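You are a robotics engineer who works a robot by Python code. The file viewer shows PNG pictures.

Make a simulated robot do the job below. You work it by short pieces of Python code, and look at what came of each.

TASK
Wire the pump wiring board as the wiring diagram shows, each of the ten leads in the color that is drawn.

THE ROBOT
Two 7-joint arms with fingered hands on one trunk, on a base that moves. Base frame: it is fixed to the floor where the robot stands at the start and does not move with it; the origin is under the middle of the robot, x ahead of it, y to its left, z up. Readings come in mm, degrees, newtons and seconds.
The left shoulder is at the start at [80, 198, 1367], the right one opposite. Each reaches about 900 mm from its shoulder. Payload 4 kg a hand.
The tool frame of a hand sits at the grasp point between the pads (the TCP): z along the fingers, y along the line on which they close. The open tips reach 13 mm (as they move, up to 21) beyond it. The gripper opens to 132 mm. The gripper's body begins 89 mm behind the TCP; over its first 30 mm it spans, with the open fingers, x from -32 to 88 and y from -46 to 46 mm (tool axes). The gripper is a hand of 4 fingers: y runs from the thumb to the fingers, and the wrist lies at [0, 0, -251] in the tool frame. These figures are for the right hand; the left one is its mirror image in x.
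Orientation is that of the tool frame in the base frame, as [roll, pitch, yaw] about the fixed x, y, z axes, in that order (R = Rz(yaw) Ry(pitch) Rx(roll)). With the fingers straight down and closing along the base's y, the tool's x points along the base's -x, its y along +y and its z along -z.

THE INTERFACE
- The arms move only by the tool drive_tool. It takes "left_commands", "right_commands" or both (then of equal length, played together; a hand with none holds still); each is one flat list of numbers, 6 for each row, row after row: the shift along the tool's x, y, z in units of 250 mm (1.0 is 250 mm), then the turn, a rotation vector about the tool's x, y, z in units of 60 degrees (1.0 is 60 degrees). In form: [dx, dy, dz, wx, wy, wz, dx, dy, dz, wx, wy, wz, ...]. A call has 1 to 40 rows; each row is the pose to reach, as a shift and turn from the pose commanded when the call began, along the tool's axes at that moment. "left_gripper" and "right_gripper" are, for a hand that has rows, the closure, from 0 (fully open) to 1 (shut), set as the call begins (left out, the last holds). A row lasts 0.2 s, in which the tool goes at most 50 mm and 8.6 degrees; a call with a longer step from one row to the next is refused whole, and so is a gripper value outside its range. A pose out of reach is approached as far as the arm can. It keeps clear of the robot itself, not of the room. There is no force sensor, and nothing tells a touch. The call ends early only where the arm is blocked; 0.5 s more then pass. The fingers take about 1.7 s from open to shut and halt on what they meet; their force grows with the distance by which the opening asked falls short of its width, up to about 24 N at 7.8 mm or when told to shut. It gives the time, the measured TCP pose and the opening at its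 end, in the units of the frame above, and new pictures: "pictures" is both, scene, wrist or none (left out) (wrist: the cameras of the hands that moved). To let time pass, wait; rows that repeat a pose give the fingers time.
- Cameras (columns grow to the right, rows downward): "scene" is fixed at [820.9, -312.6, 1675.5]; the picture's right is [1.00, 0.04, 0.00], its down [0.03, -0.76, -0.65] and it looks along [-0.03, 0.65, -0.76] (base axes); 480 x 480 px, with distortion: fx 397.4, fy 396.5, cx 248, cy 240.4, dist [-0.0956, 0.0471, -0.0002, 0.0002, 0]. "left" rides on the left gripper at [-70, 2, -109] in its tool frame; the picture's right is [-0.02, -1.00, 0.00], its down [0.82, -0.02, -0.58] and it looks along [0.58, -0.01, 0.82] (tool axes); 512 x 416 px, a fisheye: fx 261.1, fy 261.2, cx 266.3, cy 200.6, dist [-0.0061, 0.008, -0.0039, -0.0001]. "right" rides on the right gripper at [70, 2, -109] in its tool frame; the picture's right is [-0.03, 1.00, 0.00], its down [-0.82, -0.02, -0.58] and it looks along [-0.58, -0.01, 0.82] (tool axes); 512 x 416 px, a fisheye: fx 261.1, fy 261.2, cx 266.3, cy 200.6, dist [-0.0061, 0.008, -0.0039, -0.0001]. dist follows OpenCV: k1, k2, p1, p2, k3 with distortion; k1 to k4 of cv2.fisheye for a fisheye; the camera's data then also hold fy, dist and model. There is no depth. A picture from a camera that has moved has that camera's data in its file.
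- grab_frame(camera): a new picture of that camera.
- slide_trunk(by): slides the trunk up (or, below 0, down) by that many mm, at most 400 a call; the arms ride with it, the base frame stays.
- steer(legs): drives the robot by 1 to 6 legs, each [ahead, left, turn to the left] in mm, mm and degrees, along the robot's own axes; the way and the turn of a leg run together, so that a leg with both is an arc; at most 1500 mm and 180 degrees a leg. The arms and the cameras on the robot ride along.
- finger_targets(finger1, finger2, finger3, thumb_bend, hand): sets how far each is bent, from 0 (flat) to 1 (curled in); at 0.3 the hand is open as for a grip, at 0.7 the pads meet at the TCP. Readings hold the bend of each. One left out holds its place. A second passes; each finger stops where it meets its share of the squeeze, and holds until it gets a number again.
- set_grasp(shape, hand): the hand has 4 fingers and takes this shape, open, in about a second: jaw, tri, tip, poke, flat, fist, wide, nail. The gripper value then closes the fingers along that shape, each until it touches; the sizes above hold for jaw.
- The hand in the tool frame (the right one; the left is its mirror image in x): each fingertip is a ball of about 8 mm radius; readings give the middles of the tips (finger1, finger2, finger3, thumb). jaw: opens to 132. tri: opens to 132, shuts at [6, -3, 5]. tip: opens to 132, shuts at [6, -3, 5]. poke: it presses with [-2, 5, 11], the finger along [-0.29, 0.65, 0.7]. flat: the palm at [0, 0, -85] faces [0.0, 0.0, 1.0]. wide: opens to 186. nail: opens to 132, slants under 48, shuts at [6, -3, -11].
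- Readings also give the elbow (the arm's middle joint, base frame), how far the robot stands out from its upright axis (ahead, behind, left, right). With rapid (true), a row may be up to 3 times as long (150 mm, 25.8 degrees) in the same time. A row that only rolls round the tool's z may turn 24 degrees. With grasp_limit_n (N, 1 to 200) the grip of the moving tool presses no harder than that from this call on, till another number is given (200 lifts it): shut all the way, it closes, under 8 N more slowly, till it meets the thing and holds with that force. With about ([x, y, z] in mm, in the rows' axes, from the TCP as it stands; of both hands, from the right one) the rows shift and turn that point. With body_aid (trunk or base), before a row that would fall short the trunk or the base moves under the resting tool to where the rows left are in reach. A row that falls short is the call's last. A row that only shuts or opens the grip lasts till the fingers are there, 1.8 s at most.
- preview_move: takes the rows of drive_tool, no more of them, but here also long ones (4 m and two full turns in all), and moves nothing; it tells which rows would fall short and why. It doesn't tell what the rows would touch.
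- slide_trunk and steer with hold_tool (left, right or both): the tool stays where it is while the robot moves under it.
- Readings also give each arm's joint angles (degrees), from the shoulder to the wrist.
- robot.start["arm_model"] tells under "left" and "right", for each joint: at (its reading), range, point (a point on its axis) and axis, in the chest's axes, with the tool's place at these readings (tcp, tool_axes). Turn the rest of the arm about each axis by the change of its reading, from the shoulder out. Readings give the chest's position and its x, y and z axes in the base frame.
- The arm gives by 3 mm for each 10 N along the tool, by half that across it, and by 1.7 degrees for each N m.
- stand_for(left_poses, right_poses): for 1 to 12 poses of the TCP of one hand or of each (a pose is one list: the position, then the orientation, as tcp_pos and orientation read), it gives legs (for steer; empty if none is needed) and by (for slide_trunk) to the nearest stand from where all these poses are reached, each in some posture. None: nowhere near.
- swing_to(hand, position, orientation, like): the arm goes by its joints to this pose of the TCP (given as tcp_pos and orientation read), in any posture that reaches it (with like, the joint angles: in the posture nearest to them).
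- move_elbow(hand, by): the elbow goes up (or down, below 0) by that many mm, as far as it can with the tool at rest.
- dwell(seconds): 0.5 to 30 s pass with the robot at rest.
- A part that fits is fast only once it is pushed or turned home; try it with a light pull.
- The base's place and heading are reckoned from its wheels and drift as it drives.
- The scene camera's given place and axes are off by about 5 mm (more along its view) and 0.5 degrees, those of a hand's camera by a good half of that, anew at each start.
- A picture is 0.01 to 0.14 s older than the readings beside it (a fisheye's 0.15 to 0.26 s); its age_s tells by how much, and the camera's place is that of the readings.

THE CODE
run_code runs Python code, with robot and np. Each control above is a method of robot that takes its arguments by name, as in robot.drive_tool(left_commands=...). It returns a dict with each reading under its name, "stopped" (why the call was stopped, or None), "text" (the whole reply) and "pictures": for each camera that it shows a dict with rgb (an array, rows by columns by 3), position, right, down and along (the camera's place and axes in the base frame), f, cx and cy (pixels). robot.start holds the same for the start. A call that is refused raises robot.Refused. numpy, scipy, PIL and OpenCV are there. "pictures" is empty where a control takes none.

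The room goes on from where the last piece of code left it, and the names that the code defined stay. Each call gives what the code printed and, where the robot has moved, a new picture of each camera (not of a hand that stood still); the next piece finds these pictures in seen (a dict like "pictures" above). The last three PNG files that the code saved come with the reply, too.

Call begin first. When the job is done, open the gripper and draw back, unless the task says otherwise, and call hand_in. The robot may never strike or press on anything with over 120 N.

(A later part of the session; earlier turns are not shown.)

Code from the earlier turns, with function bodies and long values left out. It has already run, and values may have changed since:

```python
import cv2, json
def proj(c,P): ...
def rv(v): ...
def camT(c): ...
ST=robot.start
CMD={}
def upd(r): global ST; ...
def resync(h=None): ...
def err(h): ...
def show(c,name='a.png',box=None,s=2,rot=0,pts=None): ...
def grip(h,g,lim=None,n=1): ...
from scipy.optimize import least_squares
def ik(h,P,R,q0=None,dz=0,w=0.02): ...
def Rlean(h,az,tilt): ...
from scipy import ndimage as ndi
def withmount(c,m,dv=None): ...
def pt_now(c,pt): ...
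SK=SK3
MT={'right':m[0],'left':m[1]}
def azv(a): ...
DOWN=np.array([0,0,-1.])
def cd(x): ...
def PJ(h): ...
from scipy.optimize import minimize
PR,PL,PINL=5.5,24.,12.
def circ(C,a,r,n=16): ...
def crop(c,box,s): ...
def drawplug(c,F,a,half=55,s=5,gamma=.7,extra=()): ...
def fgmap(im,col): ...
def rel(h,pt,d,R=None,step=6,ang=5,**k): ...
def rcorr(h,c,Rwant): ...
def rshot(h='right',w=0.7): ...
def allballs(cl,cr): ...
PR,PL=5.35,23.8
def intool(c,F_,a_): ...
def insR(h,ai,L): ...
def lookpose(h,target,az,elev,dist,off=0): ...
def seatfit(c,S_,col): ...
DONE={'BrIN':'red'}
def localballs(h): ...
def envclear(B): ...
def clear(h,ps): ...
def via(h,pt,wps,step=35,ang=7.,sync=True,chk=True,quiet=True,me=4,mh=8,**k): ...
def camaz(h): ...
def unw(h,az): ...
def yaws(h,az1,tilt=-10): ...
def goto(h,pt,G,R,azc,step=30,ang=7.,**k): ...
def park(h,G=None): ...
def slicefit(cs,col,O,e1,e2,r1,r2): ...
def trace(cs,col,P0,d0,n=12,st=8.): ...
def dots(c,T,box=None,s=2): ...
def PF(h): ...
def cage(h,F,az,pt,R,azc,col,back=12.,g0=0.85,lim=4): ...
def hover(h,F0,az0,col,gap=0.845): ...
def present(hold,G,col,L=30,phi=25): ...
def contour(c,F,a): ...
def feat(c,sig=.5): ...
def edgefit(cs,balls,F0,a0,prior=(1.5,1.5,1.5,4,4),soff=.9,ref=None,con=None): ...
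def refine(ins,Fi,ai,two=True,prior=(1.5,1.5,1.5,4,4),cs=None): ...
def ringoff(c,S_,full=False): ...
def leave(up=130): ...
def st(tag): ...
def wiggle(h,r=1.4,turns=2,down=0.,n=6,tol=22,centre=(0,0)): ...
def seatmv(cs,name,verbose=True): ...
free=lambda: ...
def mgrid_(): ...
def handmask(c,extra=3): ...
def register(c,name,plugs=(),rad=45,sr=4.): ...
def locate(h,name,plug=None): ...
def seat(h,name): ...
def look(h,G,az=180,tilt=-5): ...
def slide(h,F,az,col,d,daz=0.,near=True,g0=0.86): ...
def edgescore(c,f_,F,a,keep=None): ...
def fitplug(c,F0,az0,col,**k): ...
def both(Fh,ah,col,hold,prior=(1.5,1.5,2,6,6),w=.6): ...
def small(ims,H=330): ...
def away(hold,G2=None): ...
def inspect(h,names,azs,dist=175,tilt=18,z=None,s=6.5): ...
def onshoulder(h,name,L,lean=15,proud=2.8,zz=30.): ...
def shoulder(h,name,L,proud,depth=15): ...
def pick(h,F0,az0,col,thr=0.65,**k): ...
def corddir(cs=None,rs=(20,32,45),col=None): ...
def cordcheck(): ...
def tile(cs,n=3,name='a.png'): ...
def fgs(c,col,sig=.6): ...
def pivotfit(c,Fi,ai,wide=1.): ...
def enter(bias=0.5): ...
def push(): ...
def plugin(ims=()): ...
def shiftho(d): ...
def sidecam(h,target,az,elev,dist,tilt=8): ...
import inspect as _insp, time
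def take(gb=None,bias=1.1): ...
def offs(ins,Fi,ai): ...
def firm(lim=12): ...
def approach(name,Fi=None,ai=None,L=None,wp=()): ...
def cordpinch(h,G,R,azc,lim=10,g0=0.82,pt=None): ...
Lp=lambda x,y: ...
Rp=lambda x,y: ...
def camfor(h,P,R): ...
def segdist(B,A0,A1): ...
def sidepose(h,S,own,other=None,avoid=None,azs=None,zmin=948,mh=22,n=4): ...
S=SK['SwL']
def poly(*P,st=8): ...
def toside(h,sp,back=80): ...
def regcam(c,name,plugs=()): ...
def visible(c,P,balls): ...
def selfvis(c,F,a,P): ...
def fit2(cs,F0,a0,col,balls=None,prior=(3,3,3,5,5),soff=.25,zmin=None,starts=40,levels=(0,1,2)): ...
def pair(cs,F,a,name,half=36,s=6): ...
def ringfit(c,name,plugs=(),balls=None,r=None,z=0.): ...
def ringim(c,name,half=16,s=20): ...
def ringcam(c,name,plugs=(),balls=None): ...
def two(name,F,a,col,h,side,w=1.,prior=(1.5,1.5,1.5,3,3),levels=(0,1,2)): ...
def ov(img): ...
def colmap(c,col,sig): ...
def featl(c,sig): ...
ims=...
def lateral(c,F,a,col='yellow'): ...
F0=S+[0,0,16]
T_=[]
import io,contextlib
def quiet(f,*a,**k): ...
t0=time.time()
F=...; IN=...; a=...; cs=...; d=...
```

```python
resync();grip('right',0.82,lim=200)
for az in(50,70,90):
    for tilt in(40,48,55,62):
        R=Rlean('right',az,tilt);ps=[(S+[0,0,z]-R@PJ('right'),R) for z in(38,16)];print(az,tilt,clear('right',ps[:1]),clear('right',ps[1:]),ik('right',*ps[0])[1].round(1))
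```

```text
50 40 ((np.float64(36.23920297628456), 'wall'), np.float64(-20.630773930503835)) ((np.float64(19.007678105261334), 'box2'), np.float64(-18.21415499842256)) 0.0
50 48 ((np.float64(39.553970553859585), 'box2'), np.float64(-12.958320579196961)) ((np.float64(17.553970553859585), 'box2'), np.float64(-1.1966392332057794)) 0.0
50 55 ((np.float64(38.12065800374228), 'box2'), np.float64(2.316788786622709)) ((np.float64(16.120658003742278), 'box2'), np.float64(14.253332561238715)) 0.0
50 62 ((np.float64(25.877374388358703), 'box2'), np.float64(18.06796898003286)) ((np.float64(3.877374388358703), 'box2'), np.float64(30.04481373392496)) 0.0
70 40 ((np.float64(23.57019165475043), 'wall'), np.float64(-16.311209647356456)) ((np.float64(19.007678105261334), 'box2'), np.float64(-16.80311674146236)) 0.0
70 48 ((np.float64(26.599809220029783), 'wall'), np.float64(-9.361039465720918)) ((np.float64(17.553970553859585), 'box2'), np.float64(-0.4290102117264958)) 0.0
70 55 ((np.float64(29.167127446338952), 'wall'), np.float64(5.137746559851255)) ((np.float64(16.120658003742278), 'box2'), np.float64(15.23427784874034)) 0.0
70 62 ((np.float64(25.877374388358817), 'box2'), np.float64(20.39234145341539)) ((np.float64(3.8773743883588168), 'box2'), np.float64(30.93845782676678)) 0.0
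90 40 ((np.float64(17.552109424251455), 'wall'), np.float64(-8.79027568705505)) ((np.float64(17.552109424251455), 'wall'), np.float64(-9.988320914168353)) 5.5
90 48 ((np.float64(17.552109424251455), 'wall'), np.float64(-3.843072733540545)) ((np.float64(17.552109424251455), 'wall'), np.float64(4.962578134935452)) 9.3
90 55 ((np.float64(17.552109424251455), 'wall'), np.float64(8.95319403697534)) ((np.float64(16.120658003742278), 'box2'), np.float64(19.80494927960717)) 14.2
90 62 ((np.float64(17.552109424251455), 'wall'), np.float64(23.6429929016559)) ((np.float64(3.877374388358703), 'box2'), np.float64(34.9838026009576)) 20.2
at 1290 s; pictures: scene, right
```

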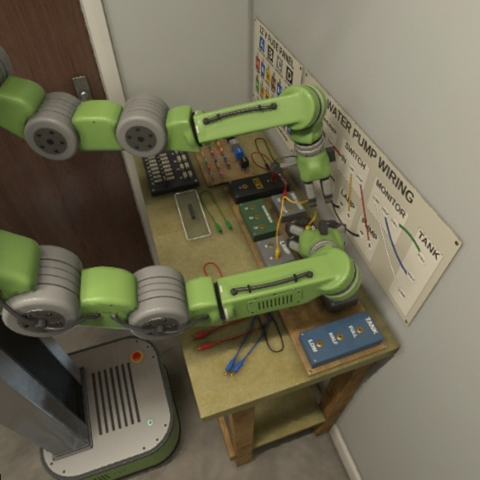

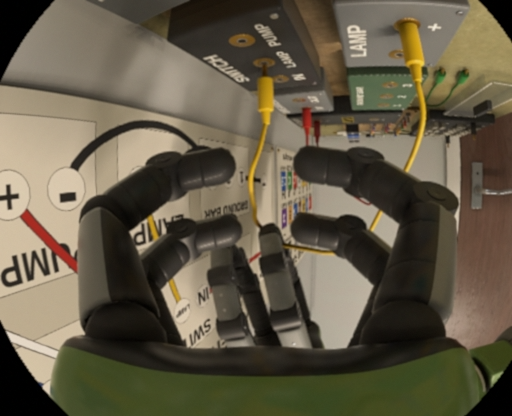

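```python
resync();rel('left',PJ('left'),[0,0,5],step=2);F,a,d,cs=two('SwL',F+[0,0,5],a,'yellow','left','right',1.)
Rg=Rlean('right',68,57);GB=14.;pt=PJ('right')+[0,0,1.]
G=F-a*GB
via('right',pt,[(G-Rg[:,2]*45,Rg),(G-Rg[:,2]*16,Rg)],step=8,mh=4)
F,a,d,cs=two('SwL',F,a,'yellow','left','right',1.)
e=F-a*GB-pt_now(cs[0],pt);print(e)
rel('right',pt,e,rcorr('right',cs[0],Rg),step=3);F,a,d,cs=two('SwL',F,a,'yellow','left','right',1.)
e=F-a*GB-pt_now(cs[0],pt);print(e)
def tipsov(c,cg,half=36,s=9):
    uv=proj(c,pt_now(cg,pt));box=np.r_[uv-half,uv+half].round().astype(int);box[2:]=box[:2]+2*half;im=(255*(crop(c,box,s)/255.)**.55).astype(np.uint8);h=cg['hand']
    for t in cg['tips'][h][[0,3]]:
        Q=cg['T'][0]+cg['T'][1]@t;v=Q-c['position'];v/=np.linalg.norm(v)
        for q in proj(c,circ(Q,v,8)): cv2.circle(im,tuple(((q-box[:2]+.5)*s).round().astype(int).tolist()),2,(0,255,255),-1)
    cv2.drawMarker(im,tuple(((uv-box[:2]+.5)*s).round().astype(int).tolist()),(255,0,255),cv2.MARKER_CROSS,13,1);return im
tile([tipsov(cs[1],cs[0]),tipsov(cs[0],cs[0],72,4.5)],2)
```

```text
tip [-1.26  0.22  7.19] tilt [-0.1 -0.8] [0.9  1.17] [0.03 0.09] reg [-0.02  0.24] 4.8 [-0.01  0.1 ] 3.1
tip [-1.18  3.42  6.88] tilt [0.9 0.9] [0.82 0.98] [0.06 0.  ] reg [-0.05  0.25] 5.0 [0.16 0.19] 1.8
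[ 5.93 14.5  -9.82]
tip [-1.2   0.79  6.88] tilt [ 0.  -0.2] [0.78 1.13] [-0.05  0.06] reg [-0.04  0.22] 5.0 [-0.03  0.06] 2.0
[-0.51 -1.66 -0.84]
at 1300 s; pictures: scene, right, left, a.png
```

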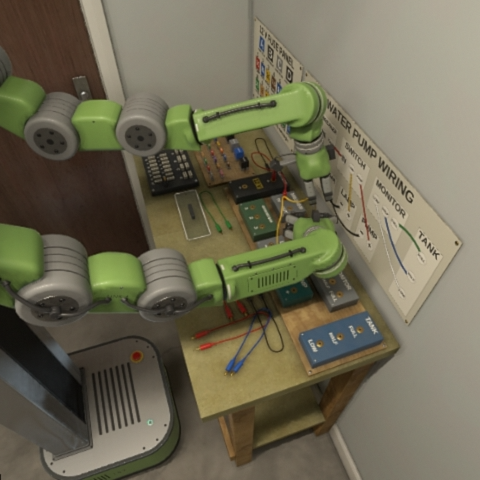

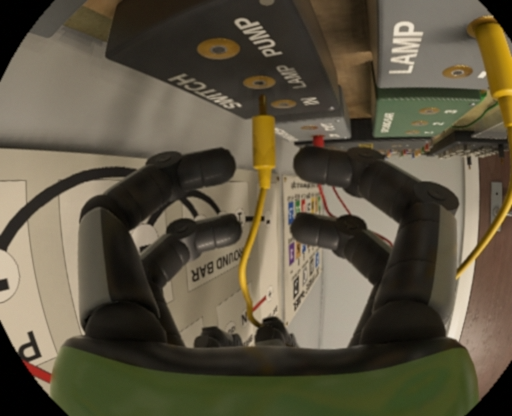

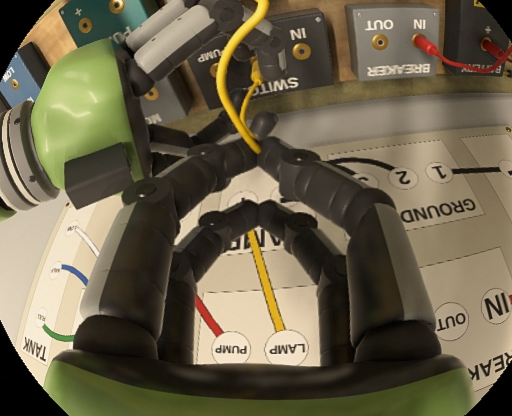

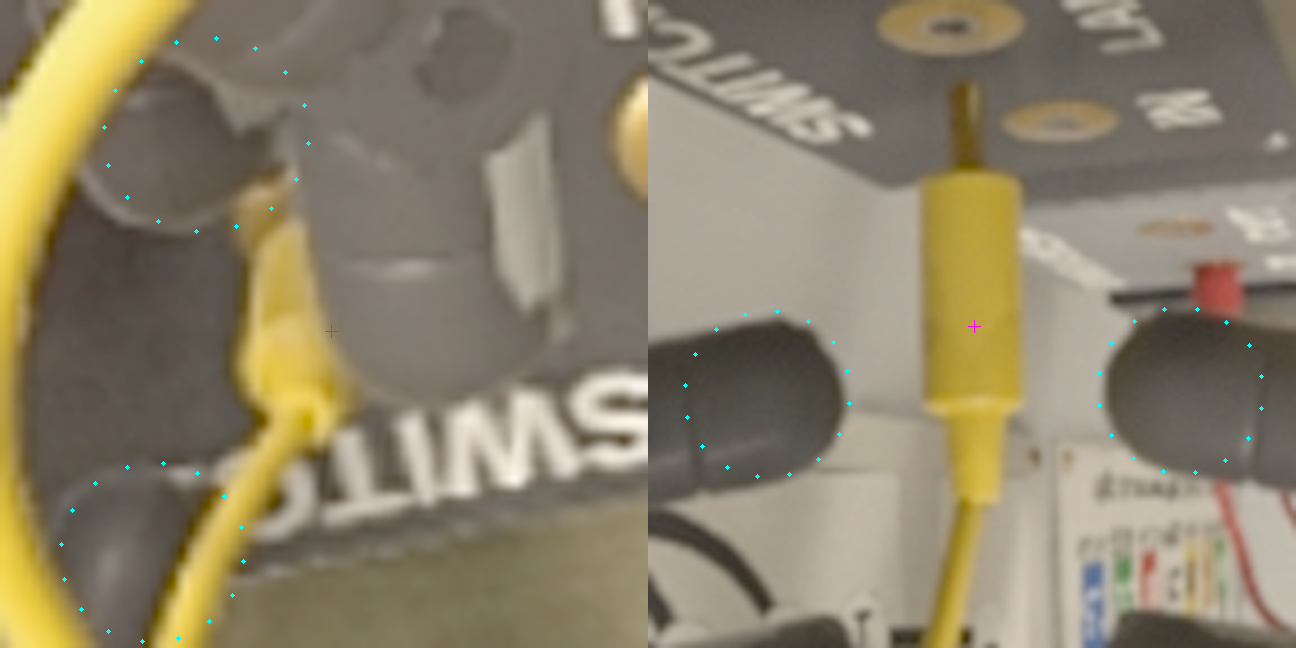

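```python
for it in range(3):
    if np.abs(e@azv(68))<.45 and np.linalg.norm(e)<1.5: break
    rel('right',pt,e*.75,step=2);F,a,d,cs=two('SwL',F,a,'yellow','left','right',1.,levels=(1,2));e=F-a*GB-pt_now(cs[0],pt);print(e,e@azv(68))
grip('right',1.0,lim=8);grip('right',1.0);F,a,d,cs=two('SwL',F,a,'yellow','left','right',1.);t=np.array(ST['right_fingertips']);print(t)
e=F-a*GB-pt_now(cs[0],pt);print(e,e@azv(68))
tile([tipsov(cs[1],cs[0]),drawplug(cs[0],F,a,half=72,s=4.5)],2)
```

```text
tip [-1.5   0.07  6.96] tilt [-0.4 -1.3] [0.81 1.19] [-0.    0.07] reg [-0.06  0.22] 5.0 [-0.02  0.05] 2.0
[-0.84 -0.79 -0.64] -1.050281471892015
tip [-1.56  0.42  7.47] tilt [-0.2 -0.7] [0.77 1.22] [0.04 0.06] reg [ 0.06 -2.17] 5.0 [ 0.   -0.03] 2.0
[0.59 1.88 0.09] 1.9630076095421378
numpy/_core/fromnumeric.py:3860: RuntimeWarning: Mean of empty slice.
  return _methods._mean(a, axis=axis, dtype=dtype,
numpy/_core/_methods.py:144: RuntimeWarning: invalid value encountered in scalar divide
  ret = ret.dtype.type(ret / rcount)
tip [-1.45  0.2   6.96] tilt [-0.4 -1. ] [0.78 1.22] [0.   0.09] reg [-0.02  0.21] 5.0 [-0.05  0.07] 2.0
[-1.43 -1.78  0.65] -2.1833314645512902
tip [-2.18  1.21  6.73] tilt [-2.4 -0.4] [0.63 1.12] [ 0.02 -0.  ] reg [-0.03  0.2 ] 5.0 [-0.02  0.08] 2.0
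[[ 18.1   4.2 -10.8]
 [-17.9   5.7 -10. ]
 [-18.3  -6.4  -9.8]
 [ 17.4  -6.6 -10.5]]
[-1.2  -1.07  0.39] -1.4425386854699838
at 1309 s; pictures: scene, right, a.png
```

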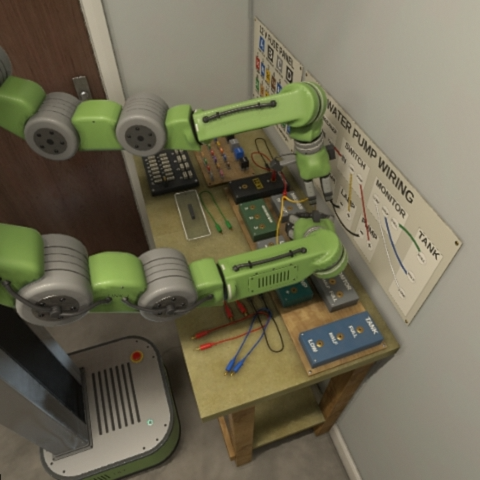

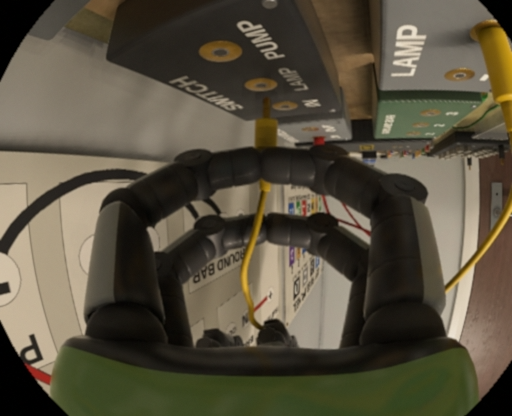

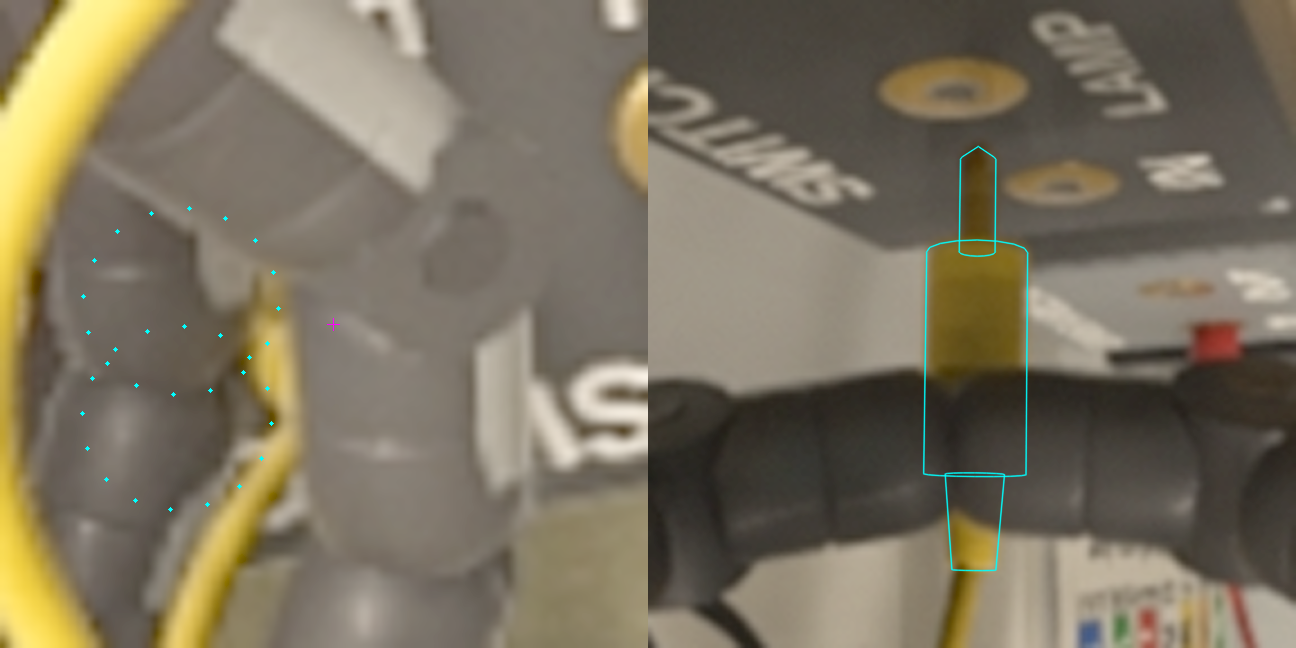

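```python
def ringobs(c,k,plugs=(),balls=None,sr=2.4):
    S=SK[k];f=c.setdefault('_I',None)
    if f is None: g=ndi.gaussian_filter(c['rgb'].astype(float),(.6,.6,0));f=c['_I']=g[...,0]*.75+g[...,1]*.25-g[...,2]*.8
    th=np.radians(np.arange(0,360,8));U=np.c_[np.cos(th),np.sin(th),0*th];P=S+U*7.9;uv=proj(c,P);ok=visible(c,P,balls)&(uv[:,0]>3)&(uv[:,0]<508)&(uv[:,1]>3)&(uv[:,1]<325)&(np.hypot(*(uv-[266,200]).T)<278)
    v=c['position']-P;D=np.linalg.norm(v,axis=1);v/=D[:,None]
    for F_,a_ in list(plugs)+[(SK[j],DOWN) for j in DONE]:
        for s_,r_ in((-10,2),(-5,2),(0,PR),(6,PR),(12,PR),(18,PR),(24,PR),(31,3)):
            q=F_-a_*s_-P;t=(q*v).sum(1);ok&=~((np.linalg.norm(q-t[:,None]*v,axis=1)<r_+1.3)&(t>-1)&((F_-a_*s_)[2]>S[2]-1))
    if ok.mean()<.35: return None
    t=proj(c,P+np.cross([0,0,1.],U)*.3)-uv;t/=np.linalg.norm(t,axis=1)[:,None];n=proj(c,P+U*.3)-uv;n=n-t*(n*t).sum(1)[:,None];n/=np.linalg.norm(n,axis=1)[:,None]
    uv,n=uv[ok],n[ok];g=lambda q:ndi.map_coordinates(f,[q[:,1],q[:,0]],order=1)
    sc=lambda x:-np.mean(np.sqrt(np.clip(g(uv+x-n*.9)-g(uv+x+n*.9),0,80)+4));px=sr*261/D.mean()
    x=min([np.array([i,j]) for i in np.arange(-px,px+.1,.9) for j in np.arange(-px,px+.1,.9)],key=sc)
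    r=minimize(sc,x,method='Nelder-Mead',options=dict(initial_simplex=np.r_[[x],x+np.eye(2)*.4],xatol=.02,fatol=1e-3))
    return proj(c,S)+r.x,-r.fun,ok.mean()
def ringcam(c,name,plugs=(),balls=None,verbose=False):
    "camera pose from all free rings in view; the named socket counts most"
    S=SK[name];obs={}
    for k in SK:
        if k in DONE and k!=name or np.linalg.norm(SK[k]-c['position'])>290: continue
        v=SK[k]-c['position']
        if v@c['along']<.3*np.linalg.norm(v) or -v[2]<.16*np.linalg.norm(v): continue
        o=ringobs(c,k,plugs,balls,3.)
        if o is not None and o[1]>4.: obs[k]=o
    if not obs: print('no rings',c['hand']);c['reg']=(np.zeros(3),0);return c
    X=np.array([SK[k] for k in obs]);U=np.array([o[0] for o in obs.values()]);W=np.array([o[2]/(.12 if k==name else .25 if np.linalg.norm(SK[k]-S)<85 else .5) for k,o in obs.items()])
    f=lambda d:np.r_[((proj(withmount(c,MT[c['hand']],d),X)-U)*W[:,None]).ravel(),d[:3]/1.0,d[3:]/.2]
    s=least_squares(f,np.zeros(6),loss='cauchy',f_scale=1.5,x_scale=[1,1,1,.2,.2,.2]);s2=least_squares(f,least_squares(f,np.zeros(6),loss='soft_l1').x,loss='cauchy',f_scale=1.5)
    s=s if s.cost<s2.cost else s2;c2=withmount(c,MT[c['hand']],s.x);c2['reg']=(s.x[:3],len(obs));res=proj(c2,X)-U
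    if verbose: print(c['hand'],s.x,{k:(r_.round(1).tolist(),round(float(o[1]),1)) for (k,o),r_ in zip(obs.items(),res)})
    return c2
def two(name,F,a,col,h,side,w=1.,prior=(1.5,1.5,1.5,3,3),levels=(0,1,2),verbose=False):
    cS=rshot(side,w);cO=rshot(h,.5);B=allballs(*((cO,cS) if h=='left' else (cS,cO)));cS,cO=[ringcam(k,name,[(F,a)],B,verbose) for k in(cS,cO)]
    F,a,sc,off=fit2([cS,cO],F,a,col,B,prior,zmin=SK[name][2]+.5,levels=levels);d=F+a*PINL-SK[name]
    print('tip',d,'tilt',np.degrees(a[:2]).round(1),sc,'reg',cS['reg'][0].round(1),cS['reg'][1],cO['reg'][0].round(1),cO['reg'][1]);return F,a,d,[cS,cO]
grip('right',0.8,lim=200);rel('right',pt,-Rg[:,2]*50,step=8);upd(robot.set_grasp(shape='jaw',hand='right'));grip('right',0.82,lim=200)
resync('right');via('right',pt,[(F-a*GB-Rg[:,2]*14,Rg)],step=8,mh=2)
F,a,d,cs=two('SwL',F,a,'yellow','left','right',1.,verbose=True);e=F-a*GB-pt_now(cs[0],pt);print(e)
rel('right',pt,e,rcorr('right',cs[0],Rg),step=3)
for it in range(4):
    F,a,d,cs=two('SwL',F,a,'yellow','left','right',1.,levels=(1,2),verbose=it==0);e=F-a*GB-pt_now(cs[0],pt);print(e,e@azv(68))
    if np.abs(e@azv(68))<.5 and np.linalg.norm(e)<1.5 or it==3: break
    rel('right',pt,e*.7,step=2)
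tile([tipsov(cs[1],cs[0]),tipsov(cs[0],cs[0],72,4.5)],2)
```

```text
right [ 0.87  1.27  0.56  0.06 -0.01 -0.01] {'SwIN': ([0.0, -0.0], 4.9), 'SwL': ([0.0, 0.0], 5.4), 'SwP': ([-0.0, -0.0], 5.6), 'G2': ([0.1, 0.0], 4.2), 'G3': ([-0.1, 0.0], 4.5), 'L-': ([-0.2, 0.0], 4.7)}
left [-0.01 -0.35 -0.55  0.01 -0.02  0.  ] {'BrOUT': ([-0.0, 0.2], 6.1), 'SwIN': ([-0.0, -0.1], 7.3), 'SwP': ([-0.0, 0.0], 6.2), 'MLOW': ([0.3, -0.0], 6.8), 'P-': ([0.0, 0.7], 7.4), 'P+': ([0.1, -0.1], 7.1)}
tip [-2.87  0.45  7.  ] tilt [-3.1 -0.6] [0.82 1.2 ] reg [0.9 1.3 0.6] 6 [-0.  -0.3 -0.5] 6
[ 2.    9.83 -9.4 ]
right [ 0.53  2.15  0.43  0.05  0.04 -0.04] {'SwIN': ([-0.1, -0.1], 4.7), 'SwL': ([0.0, 0.0], 5.2), 'SwP': ([-0.0, -0.1], 5.3), 'G3': ([0.1, 0.0], 4.3), 'L-': ([-0.3, 0.1], 4.6)}
left [ 0.1  -0.59 -0.64  0.03 -0.03 -0.06] {'BrOUT': ([0.2, 0.1], 6.1), 'SwIN': ([-0.2, 0.1], 6.3), 'SwP': ([0.0, -0.1], 6.2), 'MLOW': ([0.3, 0.0], 7.0), 'P-': ([0.1, 0.2], 7.2), 'P+': ([0.1, -0.0], 7.3)}
tip [-2.76  0.69  6.99] tilt [-2.8 -0.2] [0.78 1.11] reg [0.5 2.1 0.4] 5 [ 0.1 -0.6 -0.6] 6
[ 1.85 -0.45  0.05] 0.27774304658608634
tip [-2.65  0.89  6.84] tilt [-2.7  0.3] [0.8  1.09] reg [0.4 1.8 0.5] 6 [ 0.1 -0.6 -0.6] 5
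[-0.59  0.13 -0.44] -0.0981211740595166
at 1323 s; pictures: scene, right, a.png
```

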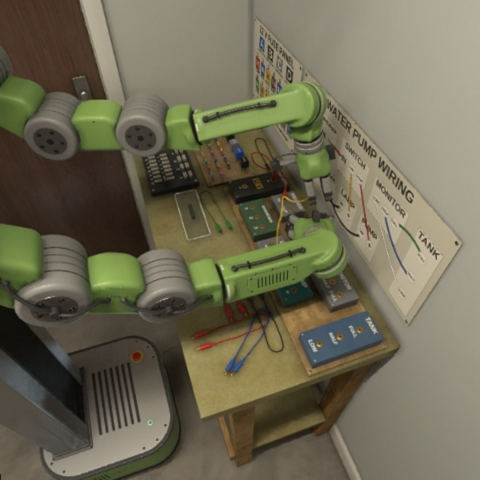

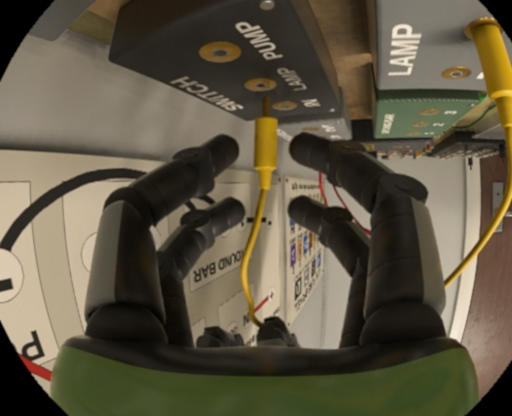

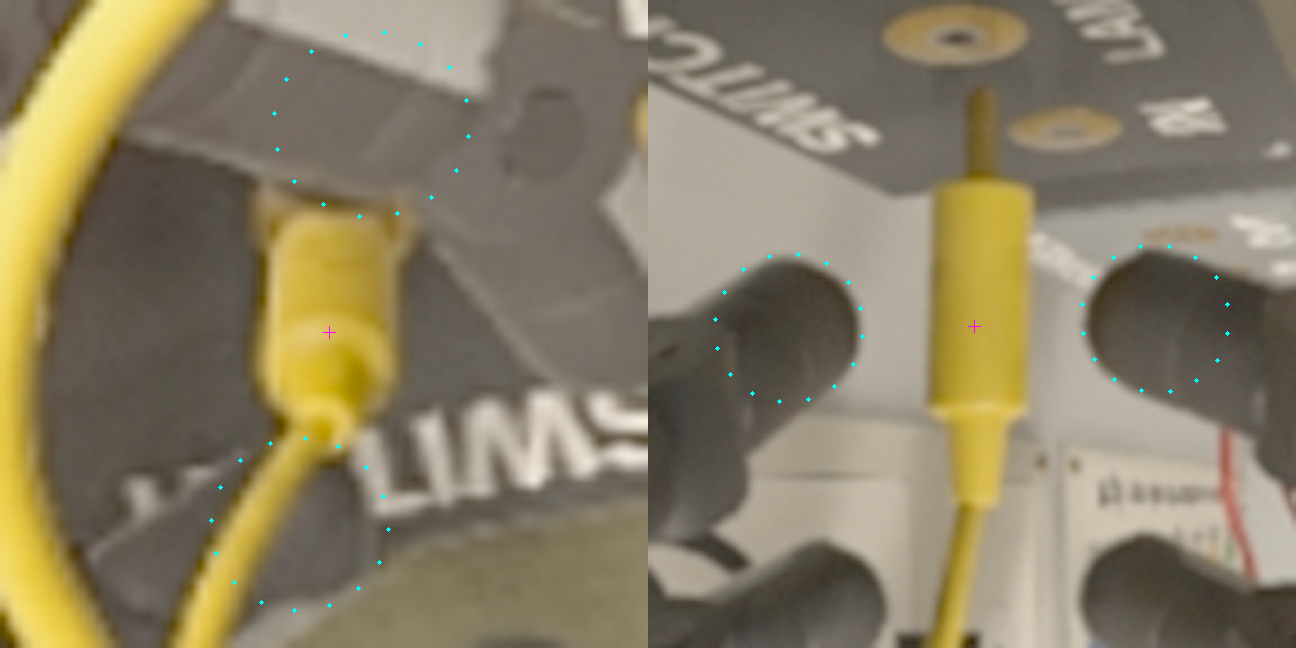

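```python
def seatinfo(h,c,F,a):
    Ft,at=intool(c,F,a);t=np.array(ST[h+'_fingertips']);C=(t[0]+t[3])/2;ex=np.cross([0,1.,0],at);ex/=np.linalg.norm(ex)
    print('span %.1f'%(t[0][1]-t[3][1]),'offset %.1f'%((Ft-C)@ex),'from front %.1f'%((Ft-C)@at),'C',C.round(1),'axis',at.round(3));return Ft,at
ims=[]
for lim in(8,24):
    grip('right',1.0,lim=lim,n=2);grip('right',1.0);F,a,d,cs=two('SwL',F,a,'yellow','left','right',1.,prior=(1.5,1.5,1.5,4,4));Ft,at=seatinfo('right',cs[0],F,a);ims+=[drawplug(cs[0],F,a,half=60,s=4.5)]
tile(ims+[drawplug(cs[1],F,a,half=36,s=7)],3)
```

```text
tip [-1.15 -0.08  7.78] tilt [-4.4  0. ] [0.44 0.45] reg [0.4 1.9 0.5] 6 [-0.1 -0.5 -0.5] 5
span 9.9 offset 0.5 from front 12.7 C [18.4  1.6  5.1] axis [0.85 0.07 0.52]
tip [-3.36  1.82 10.02] tilt [-8.4 -2.2] [0.49 0.48] reg [0.3 1.9 0.5] 6 [-0.1 -0.4 -0.5] 5
span 8.9 offset -2.5 from front 10.4 C [18.6  2.2  4.6] axis [0.88 0.12 0.47]
at 1333 s; pictures: scene, right, a.png
```

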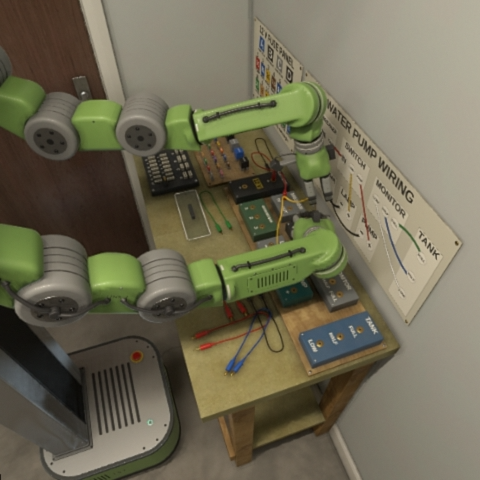

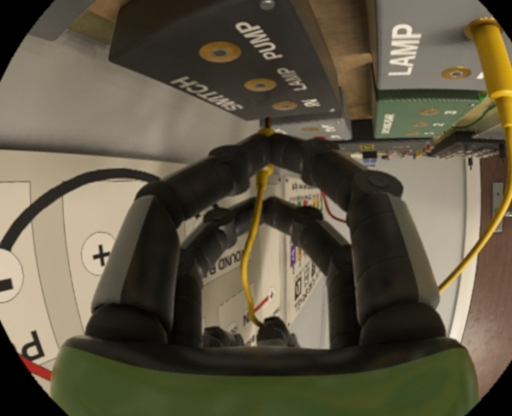

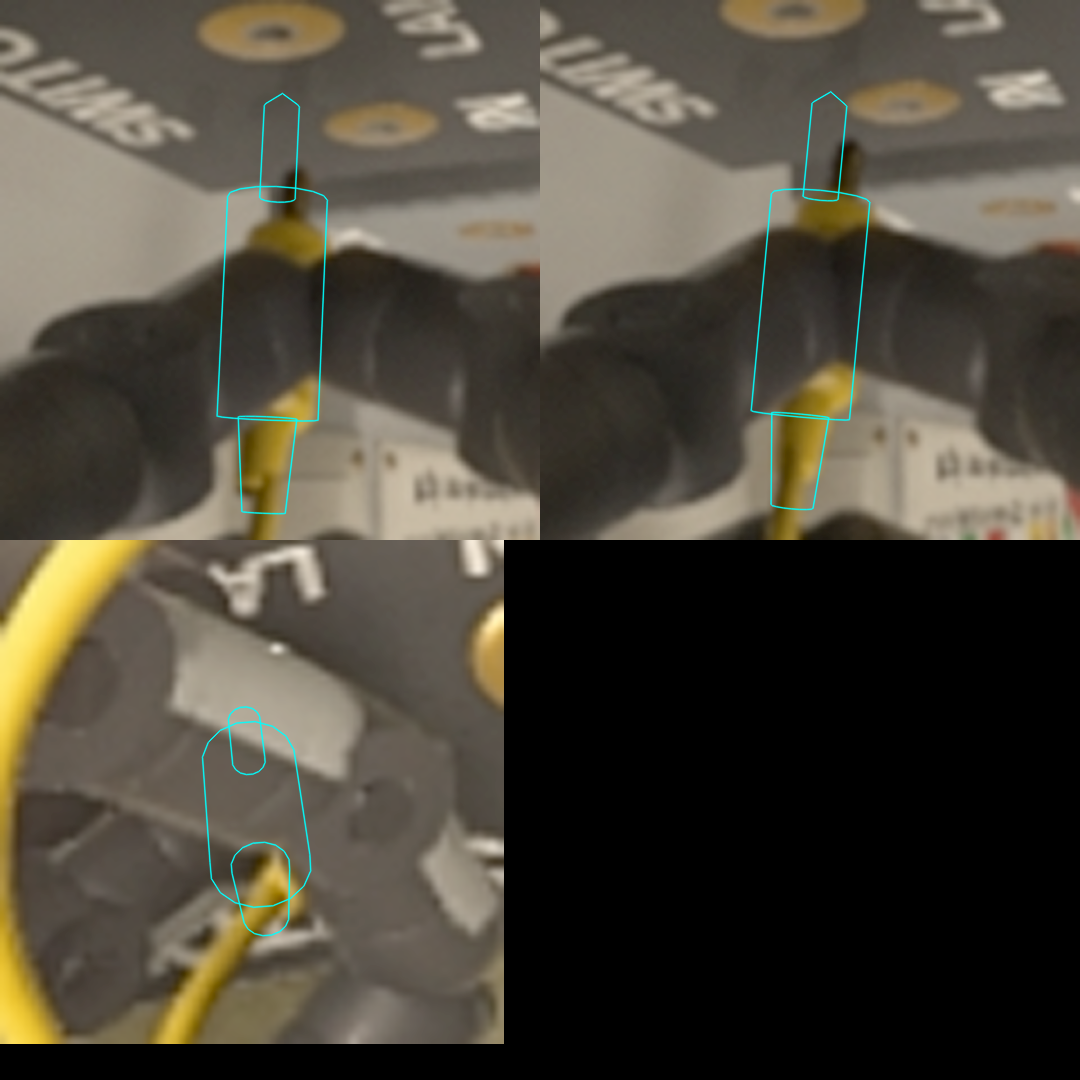

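```python
def graspin(deep,lim=5,F=None):
    global cs
    grip('right',0.84,lim=200);F,a,d,cs=two('SwL',S+[-2,0,19],DOWN,'yellow','left','right',1.5,prior=(2,2,2,3,3))
    for it in range(4):
        e=F-a*GB+azv(68)*deep-pt_now(cs[0],pt);print(e,e@azv(68))
        if np.abs(e@azv(68))<.5 and np.linalg.norm(e)<1.3 or it==3: break
        rel('right',pt,e*.8,step=2);F,a,d,cs=two('SwL',F,a,'yellow','left','right',1.,levels=(1,2))
    ims=[]
    for g in(.9,.925,1.0):
        grip('right',g,lim=lim,n=2);grip('right',g);t=np.array(ST['right_fingertips']);print(g,t[[0,3]].ravel());ims.append(show(rshot('right',.5),None,(206,80,326,200),3.5))
    F,a,d,cs=two('SwL',F,a,'yellow','left','right',1.,prior=(1.5,1.5,1.5,4,4));seatinfo('right',cs[0],F,a);return F,a,d,ims
F,a,d,ims=graspin(2.5);tile(ims+[drawplug(cs[0],F,a,half=60,s=3.5),drawplug(cs[1],F,a,half=35,s=6)],3)
```

```text
tip [-2.8   7.9   7.78] tilt [-3.3 13.2] [0.78 1.12] reg [0.4 1.8 0.5] 6 [-0.  -0.5 -0.7] 5
[ 0.5   3.59 -0.28] 3.5182632929727005
tip [-2.19  9.73  7.76] tilt [-2.2 16.3] [0.79 1.03] reg [1.2 0.9 0.2] 6 [ 0.  -0.4 -0.6] 5
[-0.68  1.63 -0.4 ] 1.253060190247227
tip [-2.38  9.94  7.85] tilt [-2.5 16.7] [0.79 1.06] reg [1.  1.9 0.3] 6 [-0.  -0.5 -0.5] 5
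[-0.08 -0.75 -0.3 ] -0.722078106393661
tip [-2.35  9.86  7.78] tilt [-2.4 16.6] [0.81 1.15] reg [-0.1  1.3  0.1] 6 [-0.  -0.5 -0.6] 5
[ 0.03  0.21 -0.03] 0.21004113984990944
0.9 [ 18.4  14.2   5.   18.3 -13.8   4.8]
0.925 [ 18.4  12.4   5.   17.8 -13.4   5. ]
1.0 [18.2 11.5  5.2 18.  -9.9  5.3]
tip [-0.17  9.57  7.57] tilt [ 2.4 15.3] [0.75 1.14] reg [-0.1  1.3  0.1] 6 [-0.1 -0.5 -0.5] 5
span 21.4 offset 2.5 from front 12.8 C [18.1  0.8  5.2] axis [0.66 0.06 0.75]
at 1349 s; pictures: scene, right, a.png
```

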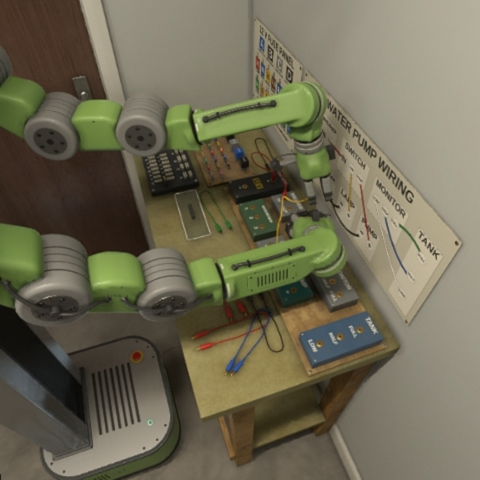

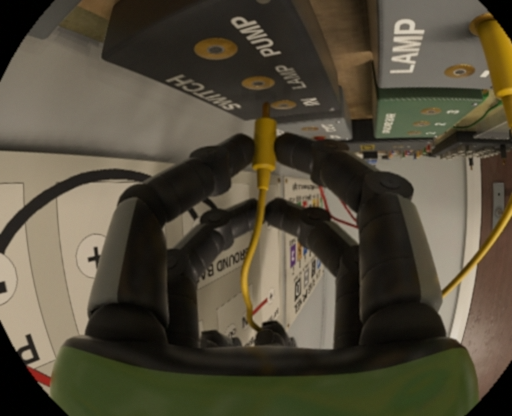

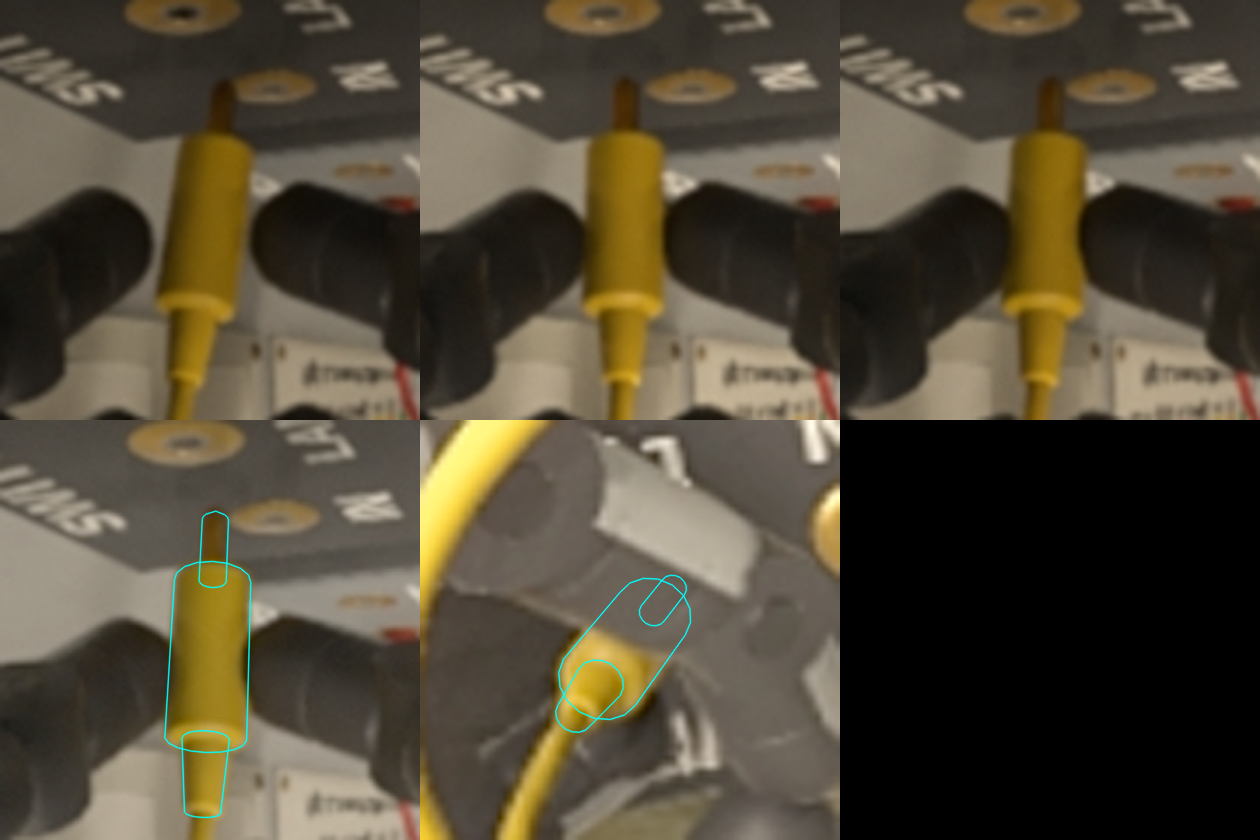

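```python
ims=[]
for lim in(9,15,24):
    grip('right',1.0,lim=lim,n=3);F,a,d,cs=two('SwL',F,a,'yellow','left','right',1.,prior=(1.5,1.5,1.5,3,3));Ft,at=seatinfo('right',cs[0],F,a);ims+=[drawplug(cs[0],F,a,half=50,s=4.5)]
    if ST['right_fingertips'][0][1]-ST['right_fingertips'][3][1]<17: break
tile(ims,3)
```

```text
tip [0.45 9.35 7.62] tilt [ 3.4 15.1] [0.76 1.13] reg [-0.1  1.3  0.1] 6 [-0.1 -0.5 -0.5] 5
span 21.4 offset 2.5 from front 12.8 C [18.1  0.8  5.2] axis [0.66 0.04 0.75]
tip [0.43 9.33 7.69] tilt [ 3.4 15. ] [0.76 1.12] reg [-0.1  1.3  0.1] 6 [-0.1 -0.4 -0.4] 5
span 19.7 offset 1.6 from front 13.7 C [18.1  0.   4. ] axis [0.66 0.04 0.75]
tip [0.33 9.03 7.87] tilt [ 3.9 15. ] [0.72 1.07] reg [-0.1  1.3  0.1] 6 [-0.1 -0.5 -0.5] 5
span 20.7 offset 1.9 from front 13.6 C [18.  -0.5  3.8] axis [0.66 0.03 0.75]
at 1356 s; pictures: scene, a.png
```

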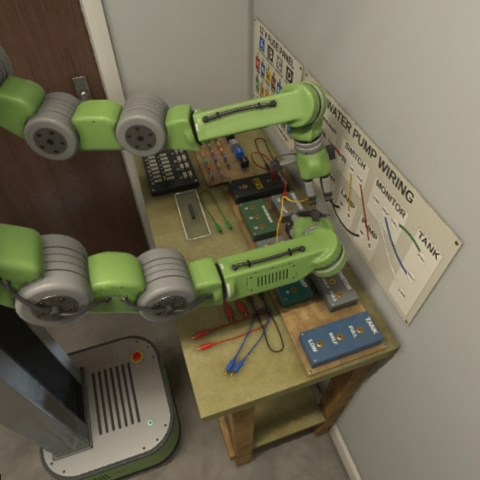

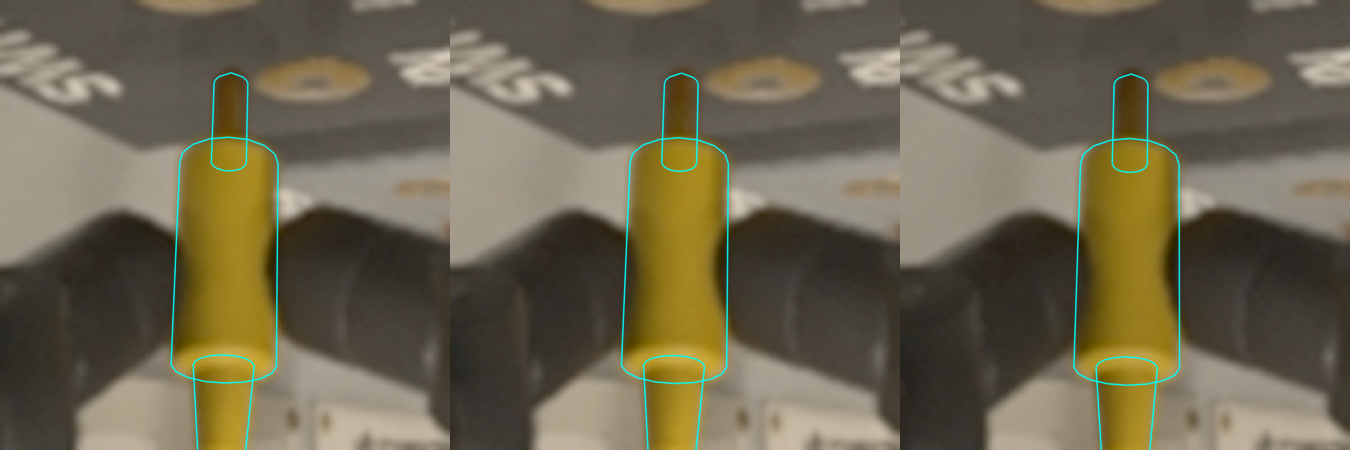

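```python
resync();via('left',PJ('left'),[(S+[-5,30,128],Rlean('left',-25,30)),(S+[-8,58,100],Rlean('left',-40,45))],step=8,mh=3)
def upright(R,at):
    a_=R@at;ax=np.cross(a_,DOWN);s_=np.linalg.norm(ax);return rv(ax/s_*np.arcsin(s_))@R if s_>1e-6 else R
tip=Ft+at*PINL;Ru=upright(cs[0]['T'][1],at)
via('right',tip,[(S+[0,0,8]-cs[0]['reg'][0],rcorr('right',cs[0],Ru))],step=3,ang=3,mh=5,me=0)
F,a,d,cs=two('SwL',S+[0,0,20],DOWN,'yellow','left','right',1.,prior=(2,2,2,4,4),verbose=True);Ft,at=seatinfo('right',cs[0],F,a)
tile([drawplug(cs[0],F,a,half=55,s=6,extra=[S]),drawplug(cs[1],F,a,half=36,s=9,extra=[S])],2)
```

```text
right [ 0.48  0.88 -0.83  0.05  0.06 -0.03] {'SwIN': ([-0.0, 0.0], 5.6), 'SwL': ([0.1, -0.0], 6.0), 'SwP': ([-0.2, 0.0], 5.8), 'G1': ([0.1, 0.0], 4.6), 'G2': ([-0.1, 0.1], 4.9), 'G3': ([-0.1, -0.0], 5.2), 'L-': ([-0.4, 0.3], 5.0)}
left [-0.24 -0.86  1.36 -0.02 -0.03 -0.16] {'SwIN': ([-0.1, 0.0], 7.1), 'SwL': ([0.0, 0.0], 6.8), 'P-': ([-0.4, -1.2], 5.3)}
tip [-0.75 -0.78  7.25] tilt [-0.6 -1.4] [0.71 0.63] reg [ 0.5  0.9 -0.8] 7 [-0.2 -0.9  1.4] 3
span 20.7 offset 1.3 from front 14.3 C [18.  -0.5  3.8] axis [0.68 0.04 0.73]
at 1363 s; pictures: scene, right, left, a.png
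```

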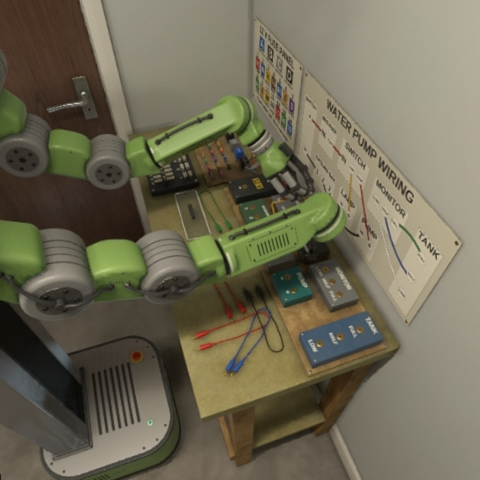

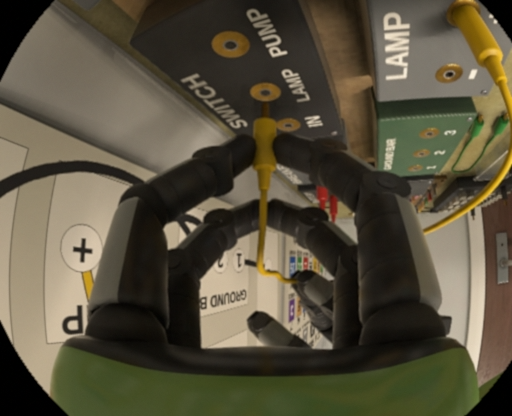

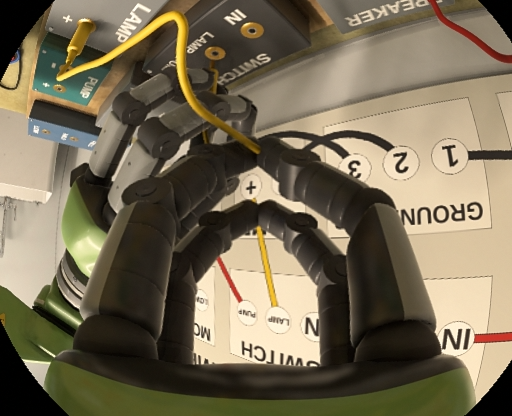

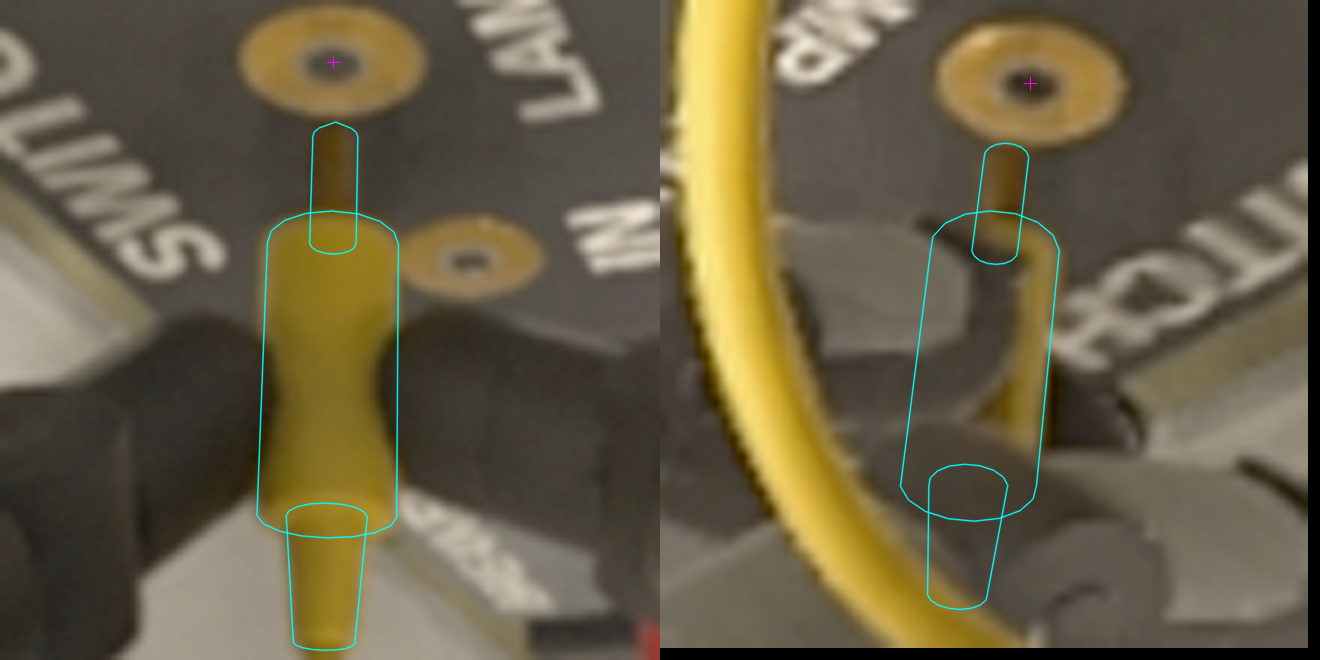

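```python
tip=Ft+at*PINL
for it in range(5):
    e=np.array([0,0,1.6])-d
    if it and np.linalg.norm(e[:2])<.4 and abs(e[2])<1: break
    rel('right',tip,e*(.9 if it==0 else .65),step=2);F,a,d,cs=two('SwL',F+e*.8,a,'yellow','left','right',.8,levels=(1,2))
ims=[];z0=CMD['right'][0][2];d0=d.copy()
for it in range(8):
    rel('right',tip,[0,0,-1.2],step=.6,tol=20);F,a,d,cs=quiet(two,'SwL',F+[0,0,-.6],a,'yellow','left','right',.6,levels=(1,2),prior=(1,1,1.2,2.5,2.5))
    print('cmd %.1f'%(d0[2]+CMD['right'][0][2]-z0),'tip',d.round(1),'tilt',np.degrees(a[:2]).round(1),'err',err('right')[0].round(1),end=' ');seatinfo('right',cs[0],F,a);ims.append(drawplug(cs[1],F,a,half=30,s=6,extra=[S]))
    if np.linalg.norm(d[:2])>1.8 or a[2]>-cd(5): break
tile(ims,4)
```

```text
tip [0.94 0.31 1.55] tilt [-0.1 -1.3] [0.72 0.65] reg [-0.2  0.4  0.3] 7 [-0.2 -1.1  1.1] 3
tip [-0.01 -0.3   1.63] tilt [-0.6 -2.3] [0.69 0.61] reg [ 0.   0.6 -0. ] 7 [-0.1 -1.2  1. ] 3
cmd 0.4 tip [-0.7 -1.2  0.9] tilt [-0.8 -3.4] err [-0.6 -0.6  0.1] span 20.7 offset 1.0 from front 14.4 C [18.  -0.5  3.8] axis [0.7  0.03 0.71]
cmd -0.8 tip [-0.8 -2.1 -0.8] tilt [-0.6 -3.3] err [-0.9 -1.6 -1.6] span 20.7 offset 0.9 from front 14.0 C [18.  -0.5  3.8] axis [0.7  0.03 0.71]
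at 1371 s; pictures: scene, right, a.png
```

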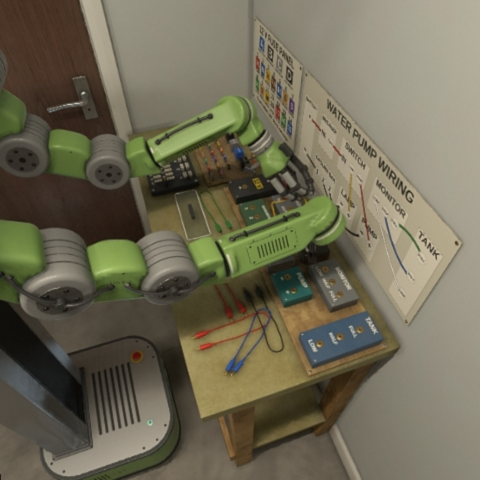

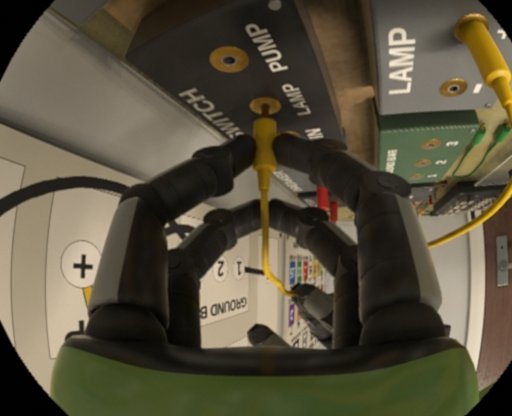

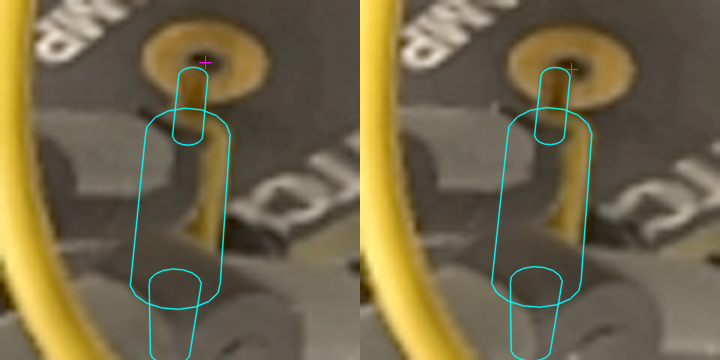

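```python
ims=[]
def step_(e,pr=(1,1,1.2,2.5,2.5)):
    global F,a,d,cs
    rel('right',tip,e,step=.6,tol=24);F,a,d,cs=quiet(two,'SwL',F+np.array(e)*.6,a,'yellow','left','right',.6,levels=(1,2),prior=pr)
    print('cmd %.1f'%(d0[2]+CMD['right'][0][2]-z0),'tip',d.round(1),'tilt',np.degrees(a[:2]).round(1),'err',err('right')[0].round(1),end=' ');seatinfo('right',cs[0],F,a);ims.append(drawplug(cs[1],F,a,half=30,s=6,extra=[S]))
for it in range(4):
    if np.linalg.norm(d[:2])<.5: break
    step_(np.r_[-d[:2]*.55,0])
tile(ims,4)
```

```text
cmd -0.8 tip [-0.1 -0.  -1. ] tilt [-0.  -2.6] err [-0.7 -0.  -1.4] span 20.7 offset 1.6 from front 13.9 C [18.  -0.5  3.8] axis [0.69 0.02 0.72]
at 1374 s; pictures: scene, a.png
```

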